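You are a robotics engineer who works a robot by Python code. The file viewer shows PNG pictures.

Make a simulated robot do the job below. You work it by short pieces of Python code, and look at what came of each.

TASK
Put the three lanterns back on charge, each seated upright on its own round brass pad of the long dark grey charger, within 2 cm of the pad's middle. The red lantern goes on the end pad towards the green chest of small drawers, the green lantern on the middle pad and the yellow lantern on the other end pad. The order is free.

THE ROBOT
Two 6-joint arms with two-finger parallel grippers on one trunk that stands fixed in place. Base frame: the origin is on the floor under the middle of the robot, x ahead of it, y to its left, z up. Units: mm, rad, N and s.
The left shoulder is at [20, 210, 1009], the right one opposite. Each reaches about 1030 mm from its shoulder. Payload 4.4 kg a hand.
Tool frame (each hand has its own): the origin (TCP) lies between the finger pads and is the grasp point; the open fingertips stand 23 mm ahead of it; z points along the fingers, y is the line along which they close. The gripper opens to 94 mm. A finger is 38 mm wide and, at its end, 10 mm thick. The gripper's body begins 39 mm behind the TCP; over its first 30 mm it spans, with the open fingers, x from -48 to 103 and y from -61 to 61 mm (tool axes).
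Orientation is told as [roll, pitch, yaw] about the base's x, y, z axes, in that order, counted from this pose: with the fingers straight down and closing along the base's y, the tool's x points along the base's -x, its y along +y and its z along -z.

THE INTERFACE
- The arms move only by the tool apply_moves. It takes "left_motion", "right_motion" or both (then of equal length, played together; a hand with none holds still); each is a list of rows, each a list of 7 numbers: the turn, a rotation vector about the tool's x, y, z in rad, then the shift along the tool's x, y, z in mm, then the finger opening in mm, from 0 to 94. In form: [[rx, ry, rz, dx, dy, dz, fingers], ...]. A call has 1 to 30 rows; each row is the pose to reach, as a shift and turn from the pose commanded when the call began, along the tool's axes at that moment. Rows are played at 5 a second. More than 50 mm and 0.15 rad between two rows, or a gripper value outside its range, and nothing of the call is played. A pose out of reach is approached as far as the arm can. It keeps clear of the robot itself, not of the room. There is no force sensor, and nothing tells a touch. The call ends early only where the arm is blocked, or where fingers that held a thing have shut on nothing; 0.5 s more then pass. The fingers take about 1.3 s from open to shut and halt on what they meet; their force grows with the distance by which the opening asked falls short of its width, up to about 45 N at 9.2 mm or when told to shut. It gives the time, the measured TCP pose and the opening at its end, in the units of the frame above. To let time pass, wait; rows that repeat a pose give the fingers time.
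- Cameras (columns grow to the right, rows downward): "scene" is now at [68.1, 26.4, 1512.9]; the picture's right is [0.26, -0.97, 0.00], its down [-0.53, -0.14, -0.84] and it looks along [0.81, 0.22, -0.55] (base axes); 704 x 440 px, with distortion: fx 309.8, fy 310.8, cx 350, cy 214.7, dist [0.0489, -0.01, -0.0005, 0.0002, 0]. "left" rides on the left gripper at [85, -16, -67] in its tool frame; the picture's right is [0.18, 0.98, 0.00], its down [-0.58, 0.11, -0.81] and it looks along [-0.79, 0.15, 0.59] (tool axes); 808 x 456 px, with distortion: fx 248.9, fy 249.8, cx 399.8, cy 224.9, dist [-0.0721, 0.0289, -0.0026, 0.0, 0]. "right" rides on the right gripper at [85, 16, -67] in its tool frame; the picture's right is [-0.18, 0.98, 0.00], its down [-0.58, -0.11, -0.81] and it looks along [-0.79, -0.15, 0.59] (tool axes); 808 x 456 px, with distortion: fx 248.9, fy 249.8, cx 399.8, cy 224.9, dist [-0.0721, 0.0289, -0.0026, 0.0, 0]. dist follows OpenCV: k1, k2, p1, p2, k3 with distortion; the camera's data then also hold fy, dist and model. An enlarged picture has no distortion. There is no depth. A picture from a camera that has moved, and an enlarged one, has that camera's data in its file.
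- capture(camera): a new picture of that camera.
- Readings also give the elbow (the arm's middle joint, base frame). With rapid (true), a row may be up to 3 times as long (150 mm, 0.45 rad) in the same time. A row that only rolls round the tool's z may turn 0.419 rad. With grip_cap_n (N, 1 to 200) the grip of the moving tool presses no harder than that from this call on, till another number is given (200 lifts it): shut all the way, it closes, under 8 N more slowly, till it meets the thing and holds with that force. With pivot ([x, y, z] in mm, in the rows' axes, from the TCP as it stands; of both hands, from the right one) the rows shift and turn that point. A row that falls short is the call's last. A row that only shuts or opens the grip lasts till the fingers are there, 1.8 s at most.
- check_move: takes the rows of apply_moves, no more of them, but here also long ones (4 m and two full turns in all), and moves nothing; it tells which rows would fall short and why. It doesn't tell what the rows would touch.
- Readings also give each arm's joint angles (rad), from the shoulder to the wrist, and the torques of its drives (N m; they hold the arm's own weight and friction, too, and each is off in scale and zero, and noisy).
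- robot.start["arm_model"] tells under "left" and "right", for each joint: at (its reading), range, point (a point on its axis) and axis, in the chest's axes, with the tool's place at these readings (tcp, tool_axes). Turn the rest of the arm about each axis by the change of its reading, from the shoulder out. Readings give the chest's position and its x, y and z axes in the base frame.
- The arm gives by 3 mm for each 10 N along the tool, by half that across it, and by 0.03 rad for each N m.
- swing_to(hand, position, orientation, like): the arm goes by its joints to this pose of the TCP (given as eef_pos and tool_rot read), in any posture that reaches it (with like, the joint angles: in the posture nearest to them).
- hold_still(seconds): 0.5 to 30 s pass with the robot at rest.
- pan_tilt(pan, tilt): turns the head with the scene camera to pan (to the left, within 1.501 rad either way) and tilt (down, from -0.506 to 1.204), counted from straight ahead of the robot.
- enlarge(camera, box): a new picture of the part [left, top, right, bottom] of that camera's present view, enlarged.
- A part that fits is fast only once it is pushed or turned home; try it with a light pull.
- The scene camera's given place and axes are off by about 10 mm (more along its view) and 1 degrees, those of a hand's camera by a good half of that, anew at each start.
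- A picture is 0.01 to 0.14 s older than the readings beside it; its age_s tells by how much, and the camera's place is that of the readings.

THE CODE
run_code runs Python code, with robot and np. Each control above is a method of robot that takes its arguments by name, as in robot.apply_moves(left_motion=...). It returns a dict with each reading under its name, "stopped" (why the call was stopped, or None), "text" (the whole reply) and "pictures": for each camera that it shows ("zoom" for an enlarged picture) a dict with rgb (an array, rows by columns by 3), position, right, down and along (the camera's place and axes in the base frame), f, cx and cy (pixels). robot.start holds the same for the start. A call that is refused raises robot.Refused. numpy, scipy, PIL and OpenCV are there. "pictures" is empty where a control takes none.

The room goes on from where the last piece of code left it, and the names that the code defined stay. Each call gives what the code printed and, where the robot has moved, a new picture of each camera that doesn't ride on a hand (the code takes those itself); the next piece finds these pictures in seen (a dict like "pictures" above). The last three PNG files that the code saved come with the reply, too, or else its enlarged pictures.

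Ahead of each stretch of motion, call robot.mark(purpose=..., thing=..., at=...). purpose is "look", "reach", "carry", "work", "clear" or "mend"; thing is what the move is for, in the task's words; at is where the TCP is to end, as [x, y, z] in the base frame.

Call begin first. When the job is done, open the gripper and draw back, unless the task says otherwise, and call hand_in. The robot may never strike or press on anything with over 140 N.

Request:
begin()

```text
The code runs in /workdir/runs/start0.
t: 0.0
left_eef_pos: [505.5, 162.6, 1184.4]
left_tool_rot: [-0.002, 0.0, -0.001]
left_finger_gap: 94.1
left_joint angles: [-0.459, 0.248, 0.0, 1.843, -0.332, 1.229, 0.599]
left_joint torques: [-6.33, -15.16, 0.03, -9.63, -1.21, -0.18, 0.1]
left_elbow: [157.6, 300.4, 1448.6]
right_eef_pos: [638.3, -242.3, 1169.2]
right_tool_rot: [-0.001, -0.002, 0.001]
right_finger_gap: 94.0
right_joint angles: [-0.243, 0.473, 0.0, 1.456, -0.351, 1.316, 0.349]
right_joint torques: [-10.85, -27.44, 2.49, -9.84, -1.59, -0.19, 0.03]
right_elbow: [260.8, -290.2, 1403.0]
chest position: [0.8, 0.4, 1009.1]
chest axes: [[1.0, 0.0, 0.0], [0.0, 1.0, 0.0], [0.0, 0.0, 1.0]]
head pan, tilt: [0.264, 0.581]
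at 0 s; pictures: scene
```

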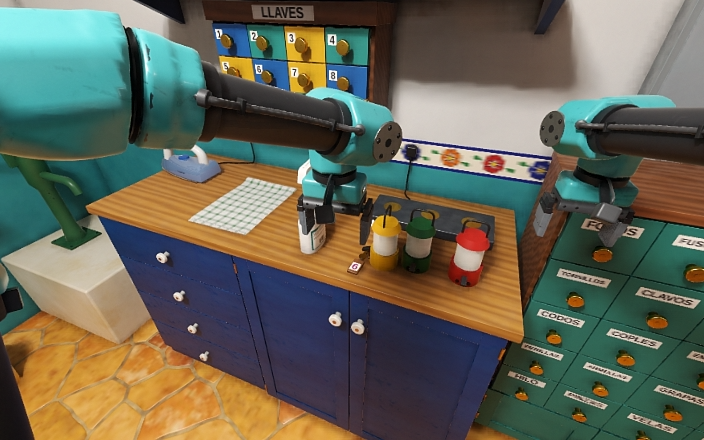

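```python
from PIL import Image
print(robot.start.keys())
print(robot.start['arm_model'])
r=robot.enlarge(camera='scene', box=[340,180,520,300])
Image.fromarray(r['pictures']['zoom']['rgb']).save('z0.png')
print({k:v for k,v in r['pictures']['zoom'].items() if k!='rgb'})
z0=r['pictures']['zoom']
for c in ['left','right']:
    r=robot.capture(camera=c)
    p=r['pictures'][c]
    globals()['p0'+c]=p
    Image.fromarray(p['rgb']).save(c+'0.png')
    print({k:v for k,v in p.items() if k!='rgb'})
```

```text
dict_keys(['stopped', 'text', 't', 'left_eef_pos', 'left_tool_rot', 'left_finger_gap', 'left_joint angles', 'left_joint torques', 'left_elbow', 'right_eef_pos', 'right_tool_rot', 'right_finger_gap', 'right_joint angles', 'right_joint torques', 'right_elbow', 'chest position', 'chest axes', 'head pan, tilt', 'pictures', 'arm_model'])
{'left': {'at': [-0.4585, 0.24731, 0.0, 1.84254, -0.33196, 1.22958, 0.5983], 'range': [[-2.25147, 2.25147], [-1.46608, 2.05949], [0.0, 0.0], [0.03491, 2.56563], [-2.86234, 2.86234], [-2.00713, 2.00713], [-3.00197, 3.00197]], 'point': [[20.0, 148.4, -167.7], [20.0, 209.6, 0.0], [50.8, 242.0, 133.0], [158.3, 297.5, 439.9], [268.8, 238.3, 436.8], [504.7, 162.9, 352.6], [504.7, 162.9, 282.6]], 'axis': [[0.0, 0.3429, 0.9394], [0.4426, 0.8424, -0.3075], [0.0, 0.0, 0.0], [0.4426, 0.8424, -0.3075], [-0.7786, 0.5311, 0.3342], [0.5634, 0.8262, -0.0004], [-0.0002, 0.0006, 1.0]], 'slides': [False, False, False, False, False, False, False], 'tcp': [504.8, 162.8, 175.6], 'tool_axes': [[-1.0, 0.0001, -0.0002], [0.0001, 1.0, -0.0006], [0.0002, -0.0006, -1.0]]}, 'right': {'at': [-0.24225, 0.47211, 0.0, 1.45595, -0.35168, 1.3158, 0.34924], 'range': [[-2.25147, 2.25147], [-1.46608, 2.05949], [0.0, 0.0], [0.03491, 2.56563], [-2.86234, 2.86234], [-2.00713, 2.00713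], [-3.00197, 3.00197]], 'point': [[20.0, -148.4, -167.7], [20.0, -209.6, 0.0], [81.9, -238.1, 122.6], [261.9, -289.9, 394.2], [383.6, -260.6, 401.6], [636.9, -243.5, 338.4], [636.9, -243.6, 268.3]], 'axis': [[0.0, 0.3429, -0.9394], [-0.2399, 0.9119, 0.3329], [0.0, 0.0, 0.0], [-0.2399, 0.9119, 0.3329], [0.9095, 0.3311, -0.2515], [-0.3422, 0.9396, -0.0005], [0.0009, -0.0002, -1.0]], 'slides': [False, False, False, False, False, False, False], 'tcp': [637.0, -243.6, 161.3], 'tool_axes': [[-1.0, 0.0, -0.0009], [0.0, 1.0, -0.0002], [0.0009, -0.0002, -1.0]]}}
{'position': array([  68.1,   26.4, 1512.9]), 'right': array([ 0.2598, -0.9657,  0.    ]), 'down': array([-0.53  , -0.1426, -0.8359]), 'along': array([ 0.8072,  0.2171, -0.5489]), 'f': 1146.9, 'cx': 60.1, 'cy': 127.7, 'age_s': 0.043}
{'position': array([ 419.9,  148.4, 1251.2]), 'right': array([-1.837e-01,  9.830e-01,  3.000e-04]), 'down': array([0.5804, 0.1082, 0.8071]), 'along': array([ 0.7933,  0.1484, -0.5904]), 'f': 248.9, 'cx': 399.8, 'cy': 224.9, 'fy': 249.8, 'dist': array([-0.0721,  0.0289, -0.0026,  0.    ,  0.    ]), 'model': 'radial', 'age_s': 0.022}
{'position': array([ 553. , -227.8, 1234.8]), 'right': array([ 1.848e-01,  9.828e-01, -9.000e-04]), 'down': array([ 0.5821, -0.1087,  0.8058]), 'along': array([ 0.7919, -0.1494, -0.5921]), 'f': 248.9, 'cx': 399.8, 'cy': 224.9, 'fy': 249.8, 'dist': array([-0.0721,  0.0289, -0.0026,  0.    ,  0.    ]), 'model': 'radial', 'age_s': 0.032}
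at 0 s; pictures: z0.png, left0.png, right0.png
```

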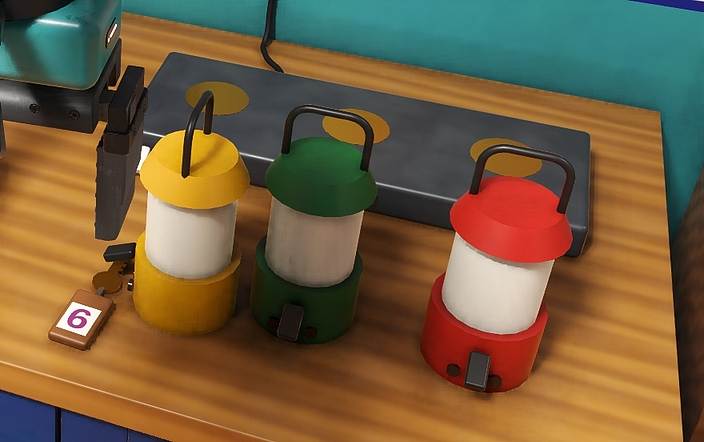

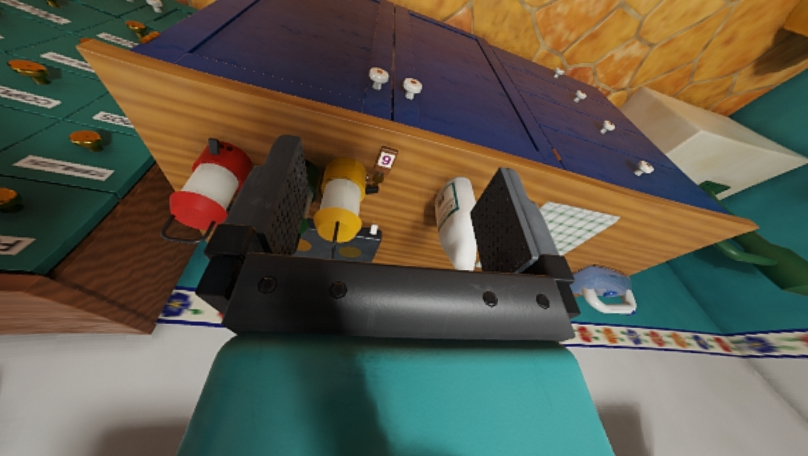

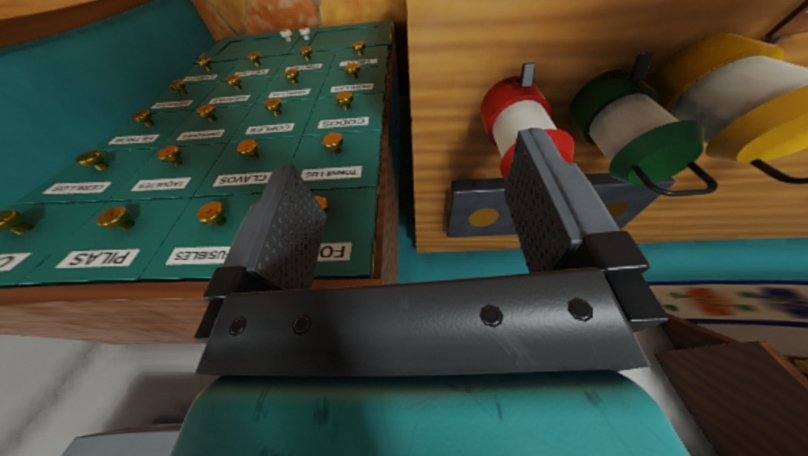

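```python
import cv2
from scipy.spatial.transform import Rotation as Rot
np.set_printoptions(precision=3, suppress=True)
def ray(p,u,v):
    fx=p['f']; fy=p.get('fy',fx)
    if p.get('dist') is not None:
        K=np.array([[fx,0,p['cx']],[0,fy,p['cy']],[0,0,1.]])
        x,y=cv2.undistortPointsIter(np.array([[[u,v]]],float),K,np.array(p['dist'],float),None,None,(3,100,1e-9))[0,0]
    else:
        x=(u-p['cx'])/fx; y=(v-p['cy'])/fy
    d=p['right']*x+p['down']*y+p['along']
    return np.array(p['position'],float), d/np.linalg.norm(d)
def proj(p,X):
    X=np.atleast_2d(X).astype(float)-p['position']
    c=np.stack([X@p['right'],X@p['down'],X@p['along']],1)
    fx=p['f']; fy=p.get('fy',fx)
    K=np.array([[fx,0,p['cx']],[0,fy,p['cy']],[0,0,1.]])
    d=np.array(p['dist'],float) if p.get('dist') is not None else np.zeros(5)
    return cv2.projectPoints(c,np.zeros(3),np.zeros(3),K,d)[0][:,0]
def tri(*obs):
    A=np.zeros((3,3));b=np.zeros(3);rs=[]
    for p,u,v in obs:
        o,d=ray(p,u,v); M=np.eye(3)-np.outer(d,d); A+=M;b+=M@o; rs.append((o,M))
    X=np.linalg.solve(A,b)
    return X,[round(float(np.linalg.norm(M@(X-o))),1) for o,M in rs]
def onz(p,u,v,z):
    o,d=ray(p,u,v); return o+d*(z-o[2])/d[2]
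def zoom(cam,box,name):
    p=robot.enlarge(camera=cam,box=box)['pictures']['zoom']
    Image.fromarray(p['rgb']).save(name+'.png'); print(name,p['rgb'].shape); return p
zl=zoom('left',[150,115,420,275],'zl')
zr=zoom('right',[420,20,808,260],'zr')
zs=zoom('scene',[270,100,570,350],'zs')
```

```text
zl (455, 808, 3)
zr (455, 808, 3)
zs (442, 704, 3)
at 0 s; pictures: zl.png, zr.png, zs.png
```

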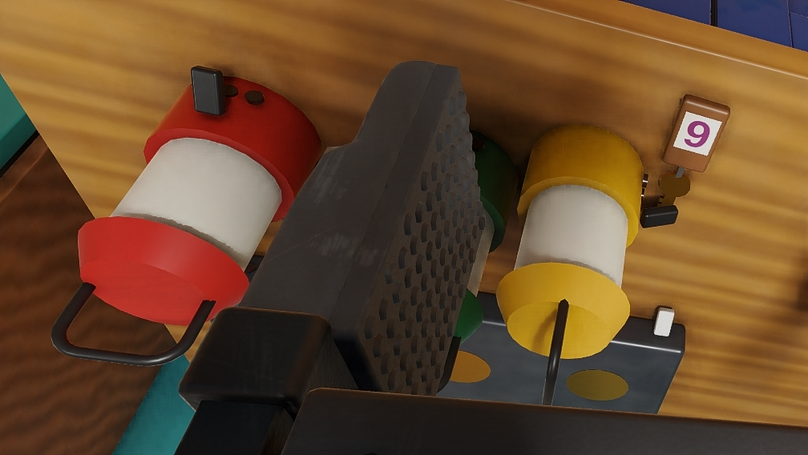

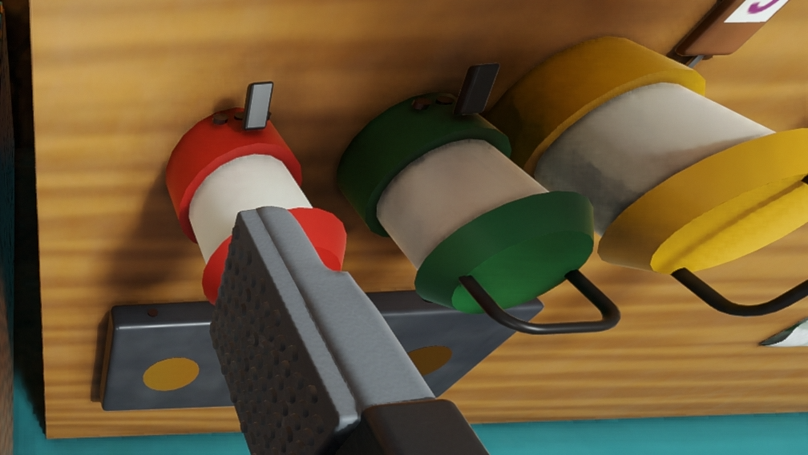

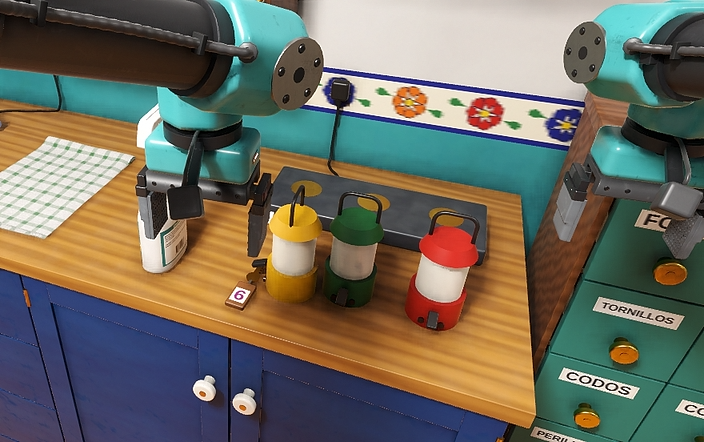

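```python
print('pad Y',tri((z0,217,98),(zl,597,385)))
print('pad G',tri((z0,356,126),(zl,461,367),(zr,424,361)))
print('pad R',tri((z0,506,157),(zr,171,374)))
print('tag',tri((z0,78,319),(zl,697,133)))
print('red handle foot L',tri((z0,475,191),(zl,209,302)))
print('red handle foot R',tri((z0,562,210),(zl,88,286)))
print('green handle foot L',tri((z0,285,151),(zr,572,274)))
print('green handle foot R',tri((z0,365,168),(zr,466,280)))
print('yellow handle foot near',tri((z0,186,175),(zl,564,302)))
print('yellow handle foot far',tri((z0,208,132),(zr,680,272)))
print('red switch tip',tri((z0,476,388),(zl,207,68),(zr,261,83)))
print('charger corner back right',tri((z0,590,133),(zr,103,408)))
print('table corner back right',tri((z0,660,112),(zr,47,438)))
s0=robot.start['pictures']['scene']
print('table corner front right',tri((s0,524,337),(p0left,78,45)))
za=zoom('scene',[440,205,510,295],'za')
zb=zoom('scene',[355,195,440,280],'zb')
zc=zoom('left',[300,140,400,265],'zc')
```

```text
pad Y (array([1030.711,  124.674,  914.282]), [5.4, 5.4])
pad G (array([ 866.834,   18.149, 1008.72 ]), [21.2, 19.4, 9.8])
pad R (array([ 958.62 , -135.906,  941.09 ]), [3.6, 3.6])
tag (array([678.053, 175.833, 933.09 ]), [1.1, 1.1])
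red handle foot L (array([ 782.883,  -89.013, 1020.701]), [3.6, 3.6])
red handle foot R (array([ 776.763, -147.273, 1020.947]), [2.6, 2.6])
green handle foot L (array([ 776.84 ,   46.683, 1035.701]), [3.3, 3.3])
green handle foot R (array([ 768.679,  -10.715, 1037.129]), [2.9, 2.9])
yellow handle foot near (array([ 728.732,  112.201, 1033.91 ]), [4.4, 4.4])
yellow handle foot far (array([ 786.794,  104.989, 1035.606]), [3.6, 3.6])
red switch tip (array([ 695.768, -102.275,  918.114]), [4.5, 3.4, 2.1])
charger corner back right (array([1007.844, -208.577,  945.062]), [5.3, 5.3])
table corner back right (array([1103.069, -286.114,  922.211]), [4.7, 4.7])
table corner front right (array([ 619.001, -246.732,  869.473]), [0.4, 0.4])
za (442, 704, 3)
zb (442, 704, 3)
zc (455, 808, 3)
at 0 s; pictures: za.png, zb.png, zc.png
```

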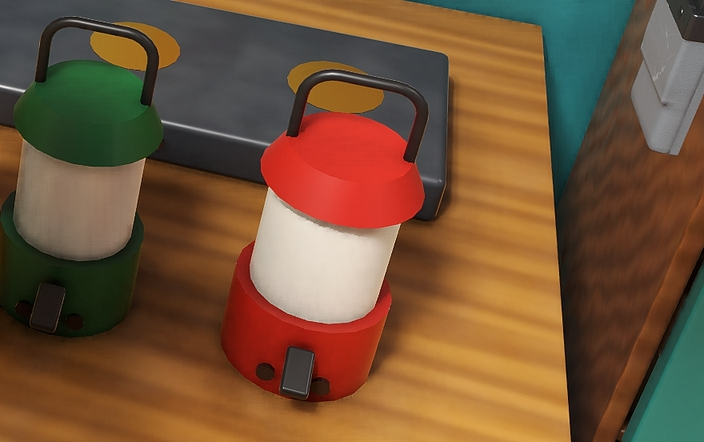

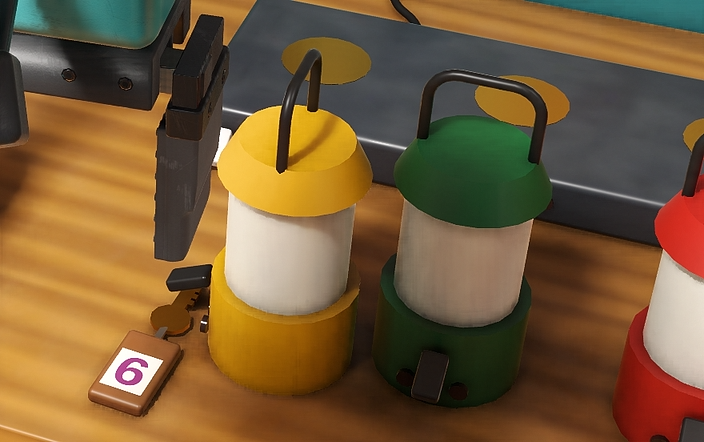

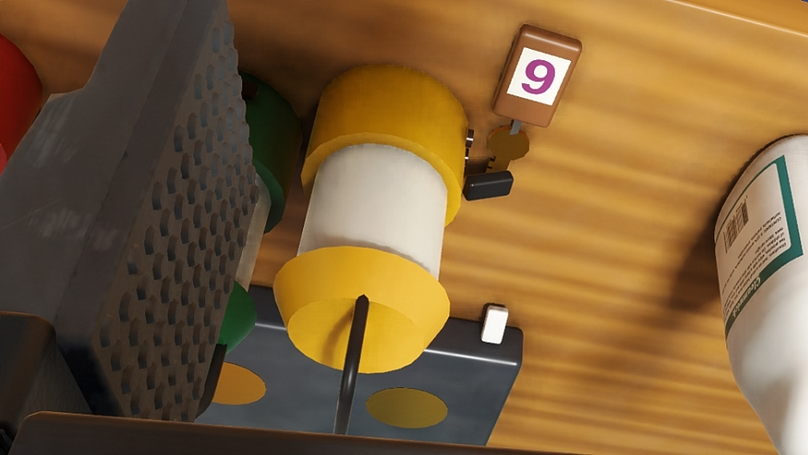

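```python
zs1=zoom('scene',[490,170,704,440],'zs1')
zl1=zoom('left',[0,0,240,220],'zl1')
zr1=zoom('right',[170,10,470,290],'zr1')
```

```text
zs1 (442, 704, 3)
zl1 (455, 808, 3)
zr1 (455, 808, 3)
at 0 s; pictures: zs1.png, zl1.png, zr1.png
```

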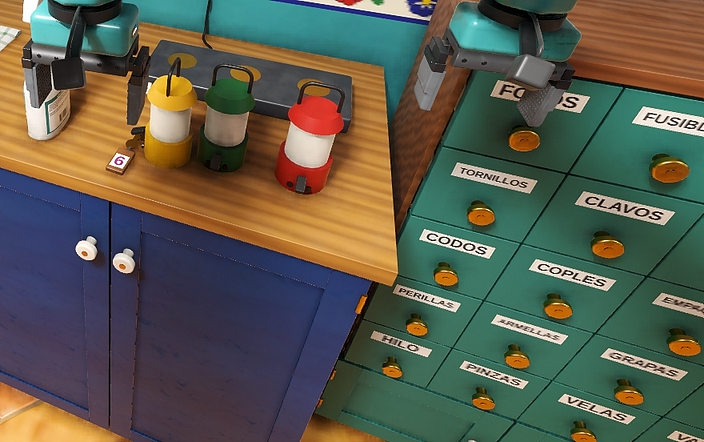

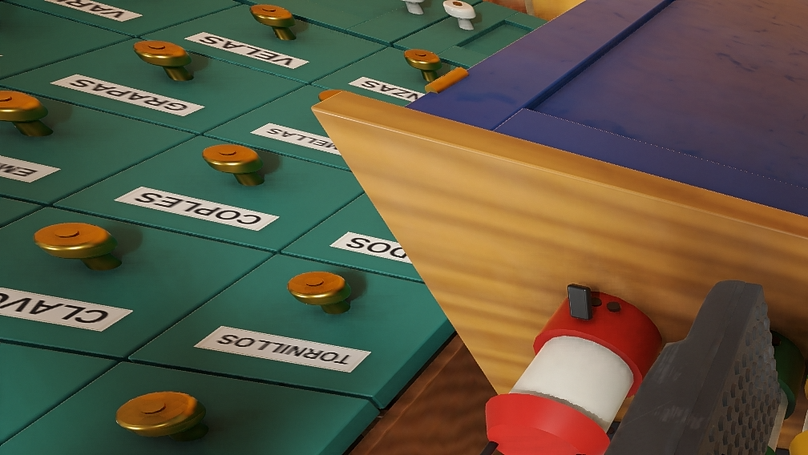

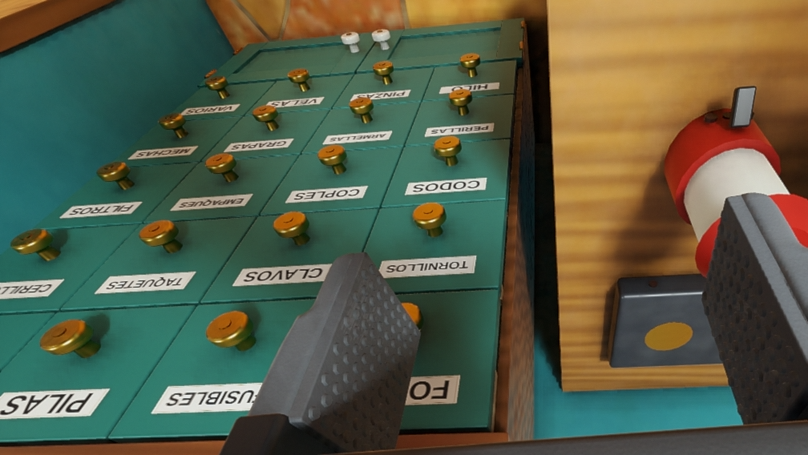

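```python
zs2=zoom('scene',[70,160,390,380],'zs2')
zl2=zoom('left',[350,40,780,270],'zl2')
zr2=zoom('right',[270,20,330,54],'zr2')
```

```text
zs2 (442, 704, 3)
zl2 (455, 808, 3)
zr2 (455, 808, 3)
at 0 s; pictures: zs2.png, zl2.png, zr2.png
```

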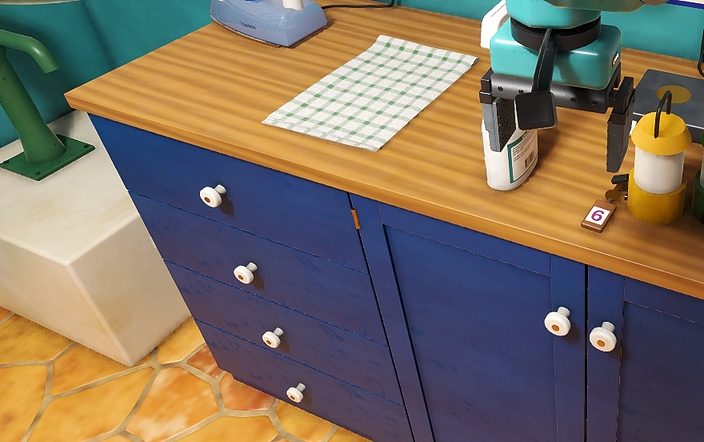

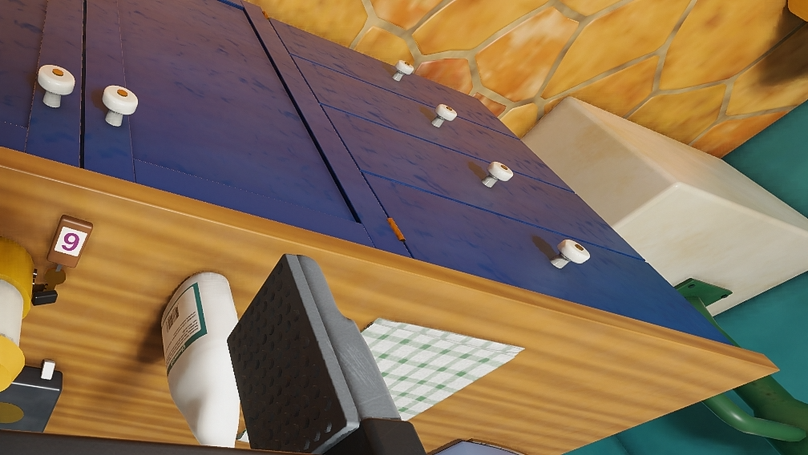

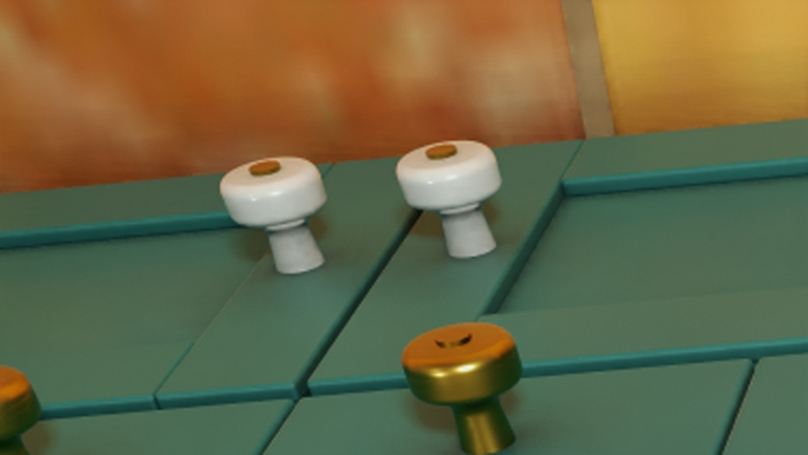

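```python
from scipy.optimize import least_squares
for p in (z0,zs,za,zb,zs1,zs2,s0): p['cam']='scene'
for p in (zl,zc,zl1,zl2,p0left): p['cam']='left'
for p in (zr,zr1,zr2,p0right): p['cam']='right'
OBS={
'focos':[(zs1,525,141),(zl1,152,406)],'fus':[(zs1,671,170),(zr1,226,325)],
'torn':[(zs1,481,216),(zl1,314,280),(zr1,428,211)],'clav':[(zs1,608,247),(zl1,67,233),(zr1,289,220)],
'codos':[(zs1,445,277),(zr1,446,143)],'coples':[(zs1,558,309),(zl1,227,151),(zr1,331,152)],
'grapas':[(zs1,629,396),(zl1,158,46),(zr1,264,110)],'arm':[(zs1,517,359),(zr1,360,102)],
'pinzas':[(zs1,483,402),(zl1,420,54),(zr1,383,65)],'hilo':[(zs1,392,371),(zr1,470,57)],'per':[(zs1,416,327),(zr1,460,94)],
'emp':[(zs1,685,346),(zr1,219,160)],
'dR':[(zs2,601,343),(zl2,58,72)],'dL':[(zs2,555,328),(zl2,122,93)],
'k1':[(zs2,207,200),(zl2,579,248)],'k2':[(zs2,240,277),(zl2,505,167)],'k3':[(zs2,269,343),(zl2,450,108)],'k4':[(zs2,293,398),(zl2,407,64)],
'tFL':[(zs2,65,94),(zl2,779,370)],'tFR':[(zs1,398,274),(zl1,312,108)],'tBR':[(za,541,26),(zr,47,438)],
'c1':[(zs2,262,122),(zl2,524,348)],'c2':[(zs2,376,151),(zl2,378,319)],
'padY':[(zb,326.5,60.5),(zc,407,408),(zr,424,361)],'padG':[(zb,522,101),(zc,228,383)],'padR':[(za,335.5,87),(zr,171,374)],
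'tag':[(zb,131,372),(zc,539,77)],
'rL':[(za,292,134),(zl,209,302)],'rR':[(za,410,160),(zl,88,286)],
'gL':[(zb,423,136),(zr,572,274)],'gR':[(zb,534,161),(zr,466,280)],
'yN':[(zb,281,169),(zc,363,298)],'yF':[(zb,312,109),(zr,680,272)],
'rsw':[(za,294,394),(zl,207,69),(zr,261,84)],'gsw':[(zb,426,399),(zr,486,65)],
}
def corr(p,e):
    q=dict(p); A=np.stack([p['right'],p['down'],p['along']],1)
    U,_,Vt=np.linalg.svd(A); A=U@Vt
    B=A@Rot.from_rotvec(e[3:6]).as_matrix()
    q['position']=p['position']+A@e[:3]; q['right'],q['down'],q['along']=B.T
    return q
CAMS=['scene','left','right']
SIG={'scene':np.array([6,6,10,.012,.012,.012]),'left':np.array([3.5,3.5,5,.007,.007,.007]),'right':np.array([3.5,3.5,5,.007,.007,.007])}
def cons(P):
    r=[]
    def same(ns,ax,s):
        v=np.array([P[n][ax] for n in ns if n in P]); r.extend((v-v.mean())/s)
    same(['tFL','tFR','tBR','c1','c2'],2,1.5)
    r.append((P['tag'][2]-P['tFR'][2]-6)/3)
    for ax in (0,1):
        same(['k1','k2','k3','k4'],ax,1); same(['focos','torn','codos','per','hilo'],ax,1); same(['fus','clav','coples','arm','pinzas'],ax,1)
    for row in (['focos','fus'],['torn','clav'],['codos','coples','emp'],['per','arm','grapas'],['hilo','pinzas'],['dR','dL']): same(row,2,1)
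    same(['padY','padG','padR'],2,.3); same(['rL','rR','gL','gR','yN','yF'],2,.7); same(['rsw','gsw'],2,1)
    r.extend((P['padY']+P['padR']-2*P['padG'])/1)
    return r
def BA(OBS,verbose=True):
    names=list(OBS)
    x0=np.concatenate([np.zeros(18)]+[tri(*OBS[n])[0] for n in names])
    def res(x,show=False):
        E={c:x[6*i:6*i+6]*SIG[c] for i,c in enumerate(CAMS)}
        P={n:x[18+3*i:21+3*i] for i,n in enumerate(names)}
        r=list(x[:18]); cache={}
        for n in names:
            ds=[]
            for p,u,v in OBS[n]:
                if id(p) not in cache: cache[id(p)]=corr(p,E[p['cam']])
                d=proj(cache[id(p)],P[n])[0]-[u,v]; ds.append(d.round(1).tolist())
                r.extend(d/max(1.0,p['f']/900))
            if show: print(n,P[n].round(1),ds)
        r.extend(cons(P))
        return (E,P) if show is None or show else np.array(r)
    s=least_squares(res,x0,loss='soft_l1',f_scale=2)
    E,P=res(s.x,True if verbose else None)
    C=np.linalg.inv(s.jac.T@s.jac); sd=np.sqrt(np.diag(C))
    print(s.cost,E)
    print({n:sd[18+3*i:21+3*i].round(1).tolist() for i,n in enumerate(names) if n[:3]=='pad' or n in('rL','gL','yN','tFR')})
    return E,P
E,P=BA(OBS)
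```

```text
focos [ 801.9 -405.   998.3] [[-0.4, 0.8], [-0.2, 0.7]]
fus [ 783.8 -573.7  999.1] [[-0.3, 1.9], [-0.1, 0.6]]
torn [ 801.7 -404.9  837.4] [[-0.0, 1.0], [-0.2, 1.1], [0.2, -0.1]]
clav [ 783.5 -573.7  838.1] [[0.0, 1.7], [0.1, 0.0], [-0.0, 0.7]]
codos [ 802.1 -405.1  678. ] [[0.9, 0.1], [0.9, -0.3]]
coples [ 783.4 -573.7  677.9] [[0.1, 0.7], [0.0, 1.1], [-0.3, -0.5]]
grapas [ 764.3 -741.9  517. ] [[-0.4, -0.1], [-0.5, 0.2], [0.2, -0.1]]
arm [ 783.5 -573.8  517.4] [[0.2, 0.7], [0.5, 0.2]]
pinzas [ 783.2 -574.1  355.9] [[0.0, -0.2], [0.5, 0.0], [-0.3, -0.1]]
hilo [ 801.7 -405.1  355.6] [[0.0, -0.8], [0.1, -0.2]]
per [ 802.2 -404.9  517.3] [[0.6, 0.4], [0.4, -0.2]]
emp [ 765.  -743.   677.9] [[-0.4, 0.2], [-0.3, 0.3]]
dR [629.3 153.  731.9] [[0.6, 0.1], [0.5, 0.0]]
dL [637.2 223.1 731.8] [[1.2, -0.4], [0.8, -0.3]]
k1 [715.9 896.6 748.4] [[-0.2, -0.0], [0.2, -0.2]]
k2 [715.3 896.8 549.2] [[0.3, 0.5], [0.0, 0.6]]
k3 [715.3 896.9 347.3] [[-0.2, -0.1], [-0.5, 0.2]]
k4 [715.8 896.7 146.8] [[0.0, -0.3], [0.2, -0.6]]
tFL [ 768.8 1201.2  884.6] [[0.1, 0.7], [0.1, 0.6]]
tFR [ 610.9 -235.6  884.6] [[0.3, -1.3], [0.1, -0.4]]
tBR [1166.3 -296.6  884.8] [[-0.0, -0.2], [-0.0, -0.1]]
c1 [788.8 795.4 884.9] [[-0.2, 0.8], [-0.1, 0.5]]
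c2 [770.3 565.8 884.9] [[-0.3, 0.1], [-0.2, 0.1]]
padY [1007.2  126.5  924.6] [[-2.6, -0.0], [1.0, -0.9], [-1.0, 1.5]]
padG [994.2  -3.3 924.6] [[-1.9, -1.2], [-6.0, -1.1]]
padR [ 980.6 -134.2  924.5] [[-0.0, -1.1], [1.2, 0.3]]
tag [714.3 182.4 891.7] [[1.7, 0.2], [0.5, -0.0]]
rL [ 767.2  -81.6 1028. ] [[0.0, 0.1], [0.0, 0.0]]
rR [ 761.8 -138.7 1028.2] [[0.7, -1.6], [0.2, -0.7]]
gL [ 782.1   48.2 1028. ] [[-0.1, -0.1], [-0.0, -0.1]]
gR [ 776.1   -8.  1027.9] [[0.3, -1.1], [-0.0, -0.3]]
yN [ 732.7  113.  1028. ] [[-0.1, 1.3], [-0.0, 0.3]]
yF [ 791.7  106.9 1027.9] [[0.3, -0.2], [0.1, 0.0]]
rsw [ 699.7 -102.9  913.9] [[-0.6, -0.6], [-0.1, 0.0], [-0.2, -0.2]]
gsw [713.4  26.9 914.2] [[-0.7, -1.6], [-0.4, -0.5]]
35.127016473175416 {'scene': array([ 3.229,  4.095, 17.869, -0.004, -0.002, -0.006]), 'left': array([ 2.64 ,  1.755, -6.256, -0.002, -0.   ,  0.005]), 'right': array([-1.246, -0.217,  2.627, -0.007, -0.002, -0.002])}
{'tFR': [4.4, 4.3, 6.1], 'padY': [8.3, 4.2, 5.6], 'padG': [8.2, 3.6, 5.6], 'padR': [8.2, 3.8, 5.6], 'rL': [5.6, 3.1, 4.4], 'gL': [5.6, 3.2, 4.4], 'yN': [5.3, 3.4, 4.5]}
at 0 s; pictures: none, as the robot has not moved
```

```python
def C(p): return corr(p,E[p['cam']])
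L={'red':(P['rL']+P['rR'])/2,'green':(P['gL']+P['gR'])/2,'yellow':(P['yN']+P['yF'])/2}
HD={'red':P['rL']-P['rR'],'green':P['gL']-P['gR'],'yellow':P['yF']-P['yN']}
for k in L: print(k,L[k],np.degrees(np.arctan2(HD[k][1],HD[k][0])))
ZT=884.7
prof=[(43,0),(43,50),(35.5,50),(35.5,120),(43,120),(31,143)]
def overlay(p,items,name,sc=2,extra=()):
    im=cv2.resize(np.ascontiguousarray(p['rgb']),None,fx=sc,fy=sc,interpolation=cv2.INTER_CUBIC); q=C(p)
    a=np.linspace(0,2*np.pi,60)
    def dots(X,col=(0,255,255)):
        for u,v in proj(q,X):
            if abs(u)<5000 and abs(v)<5000: cv2.circle(im,(int(round((u+.5)*sc)),int(round((v+.5)*sc))),1,col,-1)
    for c,z,h in items:
        for r,dz in prof: dots(np.stack([c[0]+r*np.cos(a),c[1]+r*np.sin(a),0*a+z+dz],1))
        h=h/np.linalg.norm(h)
        dots(np.array([[c[0]+h[0]*s,c[1]+h[1]*s,z+180] for s in np.linspace(-29,29,12)]),(255,0,255))
    for X in extra: dots(X,(255,0,255))
    Image.fromarray(im).save(name+'.png')
it=[(L[k],ZT,HD[k]) for k in L]
overlay(z0,it,'o1');overlay(zl,it,'o2');overlay(zr,it,'o3')
```

```text
red [ 764.483 -110.135 1028.083] 84.60519894234292
green [ 779.105   20.113 1027.948] 83.88858963442871
yellow [ 762.215  109.97  1027.937] -5.883469958645767
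at 0 s; pictures: o1.png, o2.png, o3.png
```

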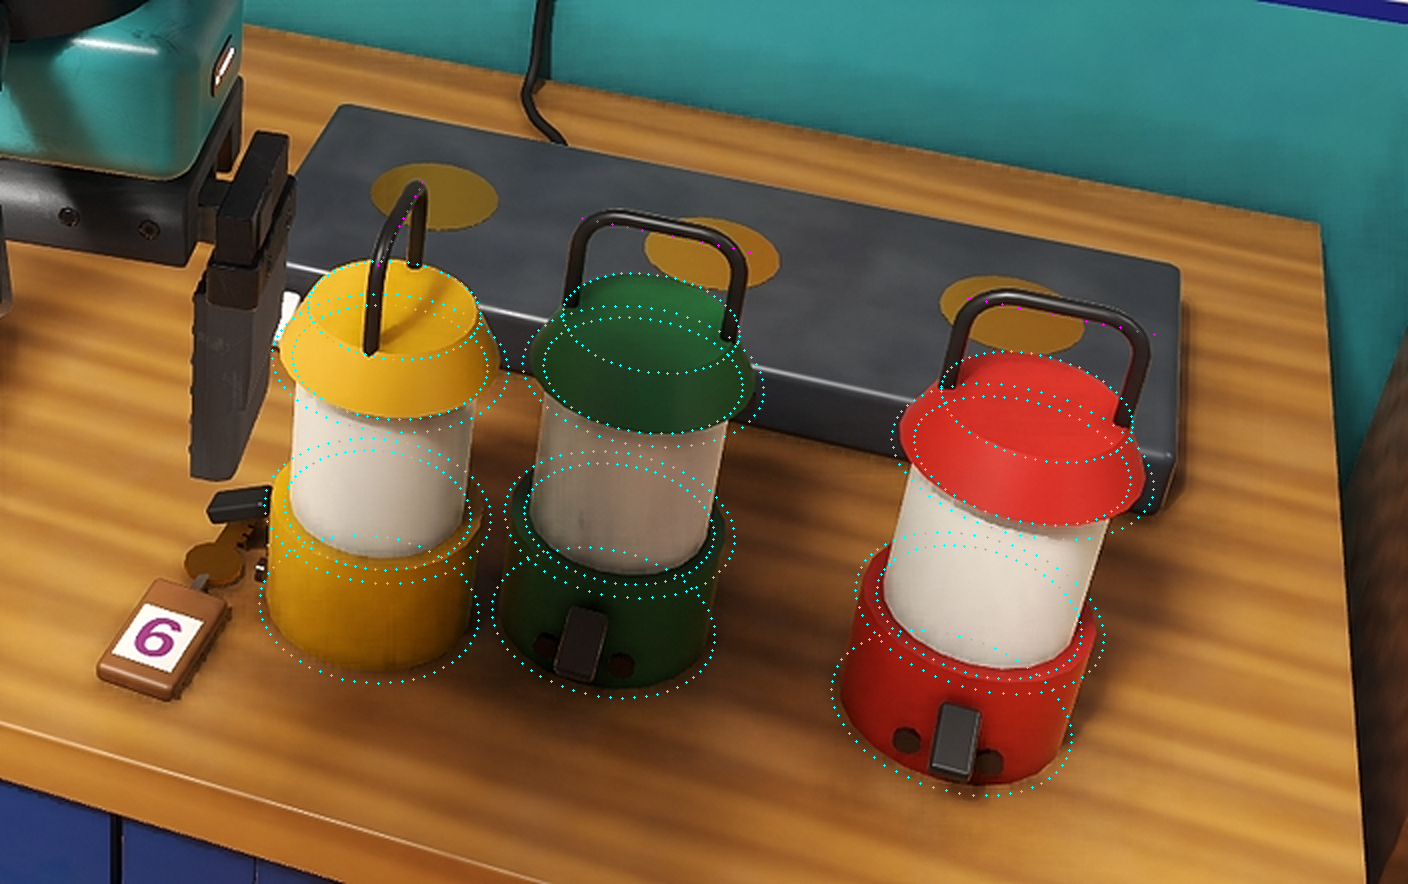

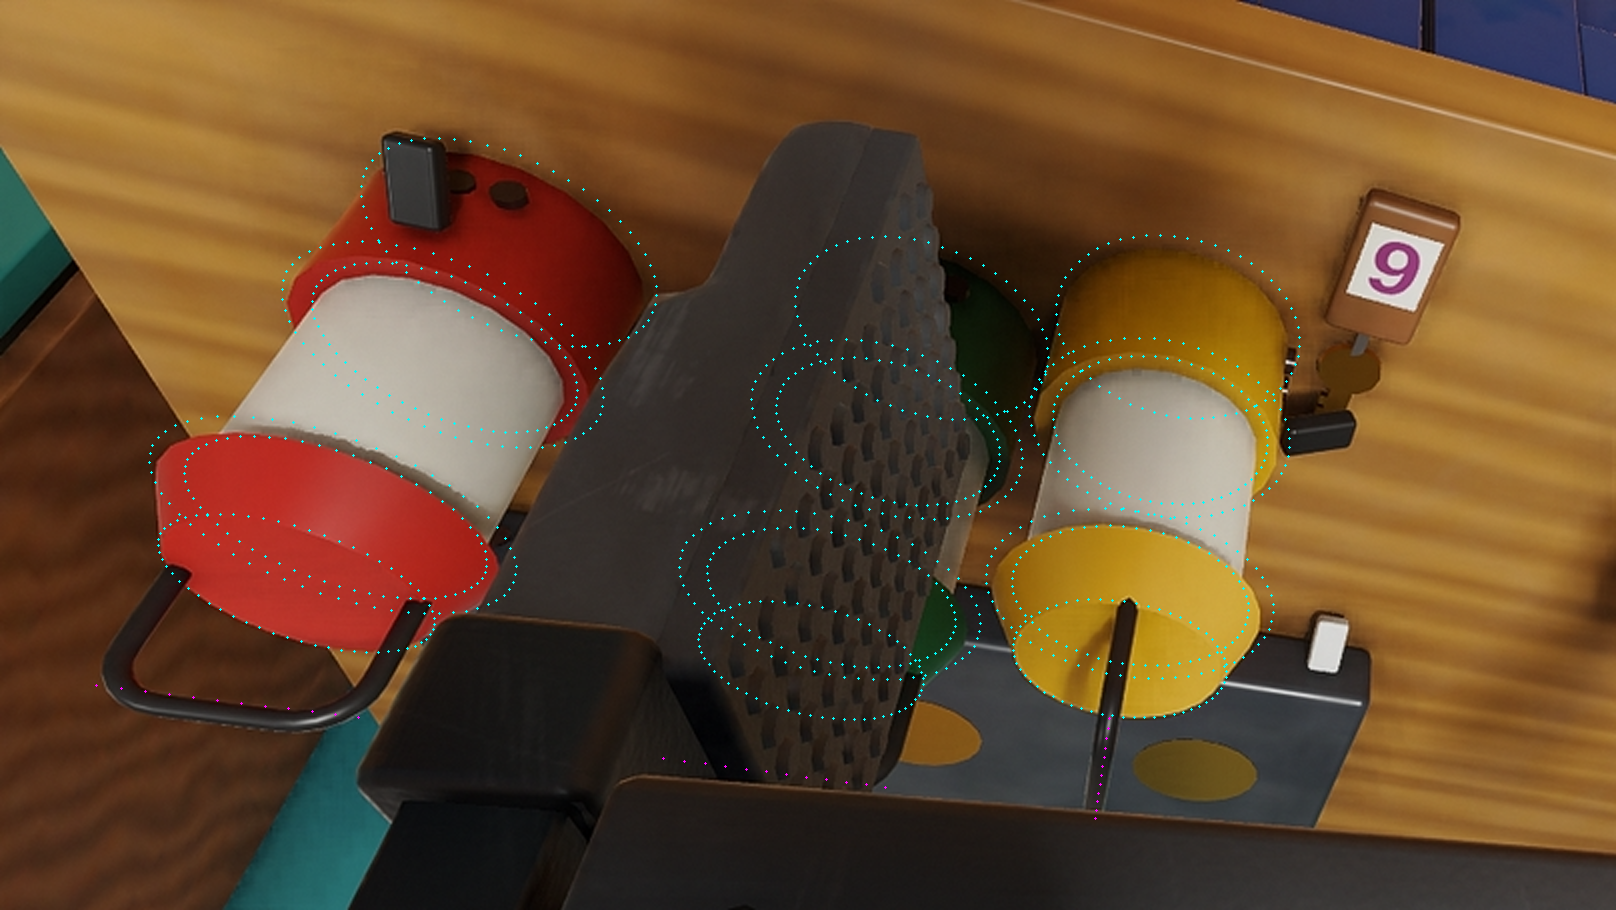

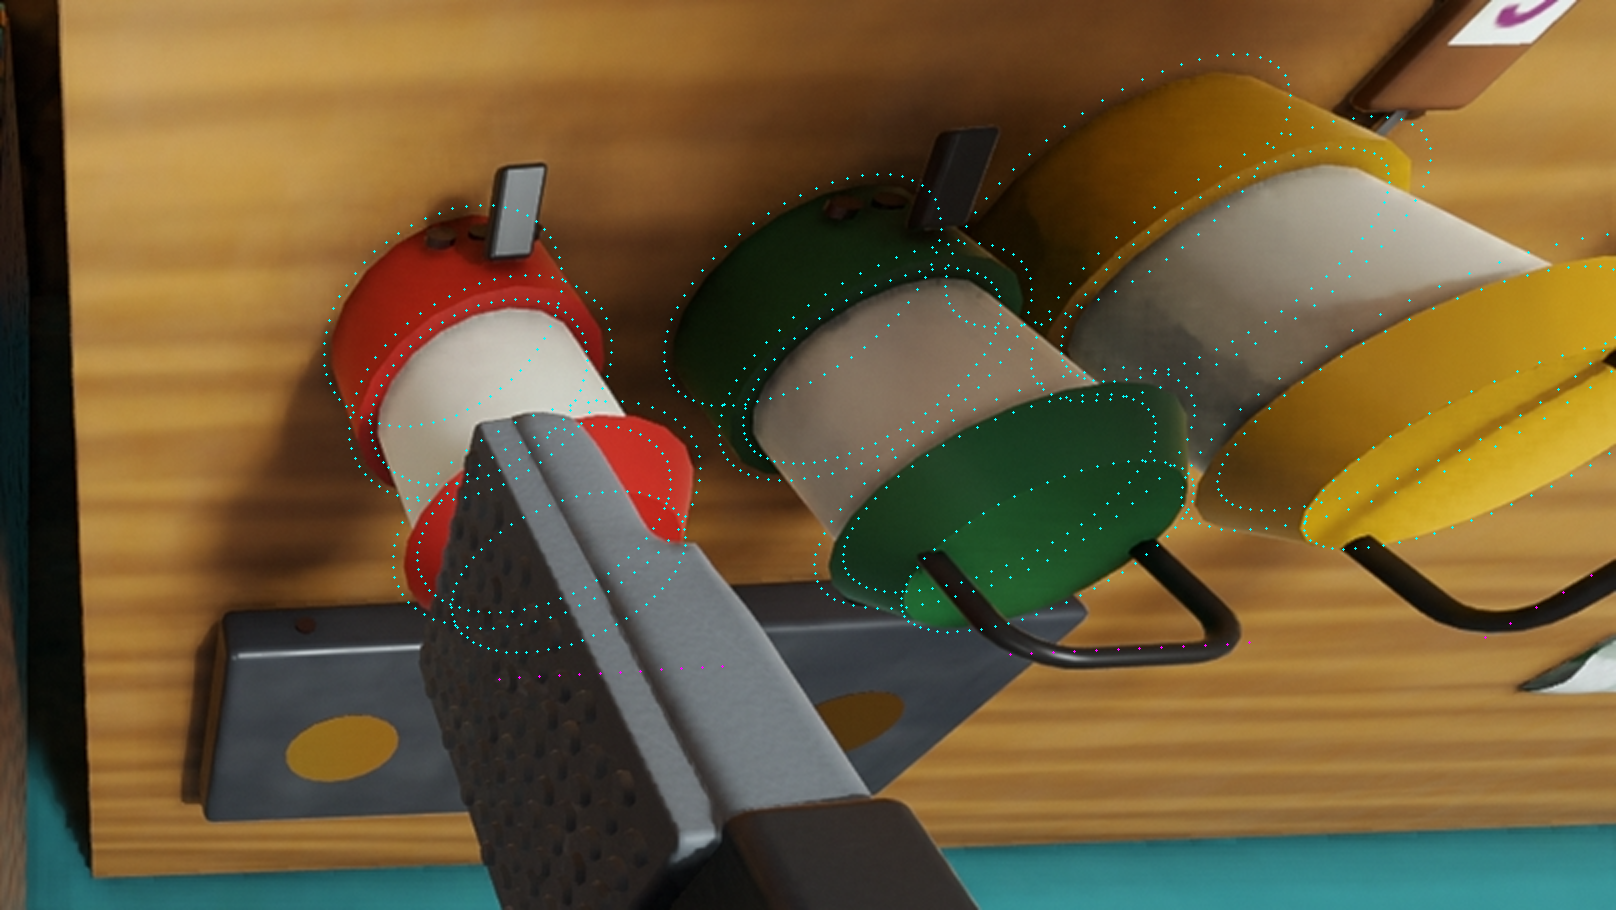

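```python
prof=[(40,0),(40,52),(33.5,52),(40.5,121),(31,143)]
R0=np.diag([-1.,1,-1])
def Rrpy(rpy): return Rot.from_euler('xyz',rpy).as_matrix()@R0
def Rt(phi,yaw): return Rrpy([0,-np.radians(phi),np.radians(yaw)])
AM=robot.start['arm_model']; CH=np.array([0,0,1009.])
def fk(h,q,pts=False):
    m=AM[h]; R=np.eye(3); t=np.zeros(3); ps=[]
    for i in range(7):
        a=np.array(m['axis'][i]); p=np.array(m['point'][i]); ps.append(R@p+t+CH)
        if np.linalg.norm(a)<.5: continue
        Ri=Rot.from_rotvec(a/np.linalg.norm(a)*(q[i]-m['at'][i])).as_matrix()
        t=R@(p-Ri@p)+t; R=R@Ri
    out=(R@np.array(m['tcp'])+t+CH, R@np.array(m['tool_axes']).T)
    return out+(ps,) if pts else out
def ik(h,p,R,q0):
    idx=[0,1,3,4,5,6]; rg=np.array(AM[h]['range'])[idx]
    def f(x):
        q=np.zeros(7);q[idx]=x; a,B=fk(h,q)
        return np.r_[a-p,200*Rot.from_matrix(B@R.T).as_rotvec()]
    s=least_squares(f,np.clip(np.array(q0)[idx],rg[:,0]+1e-4,rg[:,1]-1e-4),bounds=(rg[:,0],rg[:,1]))
    q=np.zeros(7);q[idx]=s.x; return q,np.linalg.norm(s.fun)
def sim(h,poses,q=None,n=10):
    q=np.array(AM[h]['at']) if q is None else q
    p,R=fk(h,q)
    for p1,R1 in poses:
        rv=Rot.from_matrix(R.T@R1).as_rotvec(); mq6=9
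        for s in np.linspace(0,1,n+1)[1:]:
            q,e=ik(h,p+(np.array(p1)-p)*s,R@Rot.from_rotvec(rv*s).as_matrix(),q); mq6=min(mq6,abs(q[5]))
        p,R=np.array(p1,float),R1
        print(h,p,q,'err',round(e,1),'min|q6|',round(mq6,2),'elbow',fk(h,q,True)[2][3].round())
for phi in (65,70,75):
    print(phi); R=Rt(phi,-6)
    sim('left',[([690,117,1085],R),([755,111,1059],R),([760,118,1125],R),([999,127,1120],R),([999,127,1099],R),([760,100,1130],R),([779,20,1059],R),([785,20,1125],R),([994,-3,1120],R),([994,-3,1099],R)])
for phi in (60,70):
    R=Rt(phi,-6)
    sim('right',[([700,-103,1085],R),([764,-110,1059],R),([770,-110,1125],R),([980,-134,1120],R),([980,-134,1099],R)])
print('bottle base',onz(C(zs),158,268,ZT))
for uv in [(170,52),(590,133),(585,228),(143,133)]: print(onz(C(z0),*uv,924))
```

```text
65
left [ 690.  117. 1085.] [-0.107  0.507  0.     2.043 -2.846  0.55   2.574] err 0.0 min|q6| 0.37 elbow [ 282.  316. 1384.]
left [ 755.  111. 1059.] [-0.089  0.644  0.     1.857 -2.853  0.499  2.565] err 0.0 min|q6| 0.5 elbow [ 332.  303. 1347.]
left [ 760.  118. 1125.] [-0.122  0.567  0.     1.814 -2.696  0.395  2.419] err 0.0 min|q6| 0.39 elbow [ 303.  305. 1371.]
left [ 999.  127. 1120.] [-0.208  1.163  0.     0.645 -0.848  0.328  0.552] err 0.0 min|q6| 0.19 elbow [ 456.  174. 1179.]
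left [ 999.  127. 1099.] [-0.186  1.15   0.     0.746 -1.05   0.258  0.756] err 0.0 min|q6| 0.26 elbow [ 456.  185. 1181.]
left [ 760.  100. 1130.] [-0.157  0.575  0.     1.813 -2.629  0.411  2.373] err 0.0 min|q6| 0.18 elbow [ 305.  294. 1372.]
left [ 779.   20. 1059.] [-0.233  0.756  0.     1.757 -2.609  0.544  2.417] err 0.0 min|q6| 0.43 elbow [ 361.  240. 1330.]
left [ 785.   20. 1125.] [-0.278  0.692  0.     1.709 -2.415  0.47   2.235] err 0.0 min|q6| 0.47 elbow [ 337.  239. 1354.]
left [ 994.   -3. 1120.] [-0.347  1.343  0.     0.376 -0.886  0.479  0.619] err 4.4 min|q6| 0.33 elbow [ 457.   83. 1125.]
left [ 994.   -3. 1099.] [-0.339  1.364  0.     0.379 -0.9    0.466  0.637] err 0.5 min|q6| 0.47 elbow [ 460.   83. 1115.]
70
left [ 690.  117. 1085.] [-0.114  0.52   0.     2.06  -2.862  0.653  2.596] err 7.9 min|q6| 0.38 elbow [ 286.  313. 1381.]
left [ 755.  111. 1059.] [-0.097  0.655  0.     1.873 -2.862  0.599  2.581] err 8.7 min|q6| 0.6 elbow [ 336.  299. 1344.]
left [ 760.  118. 1125.] [-0.107  0.575  0.     1.817 -2.862  0.471  2.566] err 0.0 min|q6| 0.47 elbow [ 307.  308. 1367.]
left [ 999.  127. 1120.] [-0.141  1.109  0.     0.839 -1.633  0.157  1.32 ] err 0.0 min|q6| 0.15 elbow [ 453.  211. 1191.]
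left [ 999.  127. 1099.] [-0.11   1.118  0.     0.863 -1.903  0.135  1.581] err 0.0 min|q6| 0.14 elbow [ 456.  222. 1183.]
left [ 760.  100. 1130.] [-0.141  0.583  0.     1.816 -2.8    0.485  2.523] err 0.0 min|q6| 0.14 elbow [ 309.  297. 1369.]
left [ 779.   20. 1059.] [-0.22   0.766  0.     1.763 -2.74   0.624  2.525] err 0.0 min|q6| 0.5 elbow [ 365.  243. 1325.]
left [ 785.   20. 1125.] [-0.261  0.699  0.     1.716 -2.593  0.533  2.388] err 0.0 min|q6| 0.53 elbow [ 341.  243. 1350.]
left [ 994.   -3. 1120.] [-0.308  1.259  0.     0.628 -1.369  0.319  1.107] err 0.0 min|q6| 0.29 elbow [ 456.  115. 1155.]
left [ 994.   -3. 1099.] [-0.282  1.25   0.     0.702 -1.578  0.288  1.317] err 0.0 min|q6| 0.29 elbow [ 459.  127. 1155.]
75
left [ 690.  117. 1085.] [-0.123  0.536  0.     2.075 -2.862  0.759  2.609] err 16.8 min|q6| 0.38 elbow [ 292.  309. 1379.]
left [ 755.  111. 1059.] [-0.105  0.669  0.     1.887 -2.862  0.702  2.593] err 17.9 min|q6| 0.7 elbow [ 340.  295. 1341.]
left [ 760.  118. 1125.] [-0.116  0.585  0.     1.835 -2.862  0.572  2.574] err 9.5 min|q6| 0.57 elbow [ 311.  304. 1365.]
left [ 999.  127. 1120.] [-0.077  1.111  0.     0.816 -2.398  0.1    2.057] err 0.0 min|q6| 0.1 elbow [ 456.  237. 1181.]
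left [ 999.  127. 1099.] [-0.058  1.127  0.     0.807 -2.591  0.095  2.245] err 0.0 min|q6| 0.1 elbow [ 459.  242. 1172.]
left [ 760.  100. 1130.] [-0.14   0.594  0.     1.827 -2.862  0.578  2.581] err 5.0 min|q6| 0.14 elbow [ 313.  296. 1366.]
left [ 779.   20. 1059.] [-0.209  0.78   0.     1.768 -2.841  0.713  2.606] err 0.0 min|q6| 0.59 elbow [ 370.  244. 1320.]
left [ 785.   20. 1125.] [-0.247  0.709  0.     1.721 -2.731  0.61   2.503] err 0.0 min|q6| 0.61 elbow [ 345.  245. 1345.]
left [ 994.   -3. 1120.] [-0.257  1.227  0.     0.726 -1.93   0.257  1.649] err 0.0 min|q6| 0.26 elbow [ 459.  142. 1160.]
left [ 994.   -3. 1099.] [-0.237  1.234  0.     0.751 -2.078  0.254  1.794] err 0.0 min|q6| 0.25 elbow [ 462.  149. 1154.]
right [ 700. -103. 1085.] [-0.226  0.547  0.     2.035 -2.342  0.665  2.315] err 0.0 min|q6| 0.5 elbow [ 291. -281. 1385.]
right [ 764. -110. 1059.] [-0.176  0.669  0.     1.859 -2.357  0.608  2.283] err 0.0 min|q6| 0.61 elbow [ 337. -274. 1349.]
right [ 770. -110. 1125.] [-0.229  0.606  0.     1.803 -2.143  0.559  2.077] err 0.0 min|q6| 0.56 elbow [ 312. -269. 1371.]
right [ 980. -134. 1120.] [-0.219  1.107  0.     0.788 -1.209  0.487  1.017] err 0.0 min|q6| 0.44 elbow [ 446. -180. 1204.]
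right [ 980. -134. 1099.] [-0.202  1.105  0.     0.849 -1.316  0.454  1.13 ] err 0.0 min|q6| 0.45 elbow [ 447. -187. 1202.]
right [ 700. -103. 1085.] [-0.196  0.572  0.     2.06  -2.586  0.825  2.506] err 0.0 min|q6| 0.49 elbow [ 302. -284. 1377.]
right [ 764. -110. 1059.] [-0.148  0.691  0.     1.88  -2.618  0.76   2.491] err 0.0 min|q6| 0.76 elbow [ 346. -279. 1340.]
right [ 770. -110. 1125.] [-0.192  0.619  0.     1.83  -2.478  0.674  2.355] err 0.0 min|q6| 0.67 elbow [ 319. -277. 1364.]
right [ 980. -134. 1120.] [-0.151  1.057  0.     0.965 -1.928  0.381  1.7  ] err 0.0 min|q6| 0.38 elbow [ 442. -216. 1214.]
right [ 980. -134. 1099.] [-0.135  1.068  0.     0.987 -2.026  0.38   1.798] err 0.0 min|q6| 0.38 elbow [ 446. -220. 1207.]
bottle base [748.598 335.705 884.7  ]
[1082.774  184.416  924.   ]
[1040.915 -209.519  924.   ]
[ 892.875 -190.938  924.   ]
[931.214 180.231 924.   ]
at 0 s; pictures: none, as the robot has not moved
```

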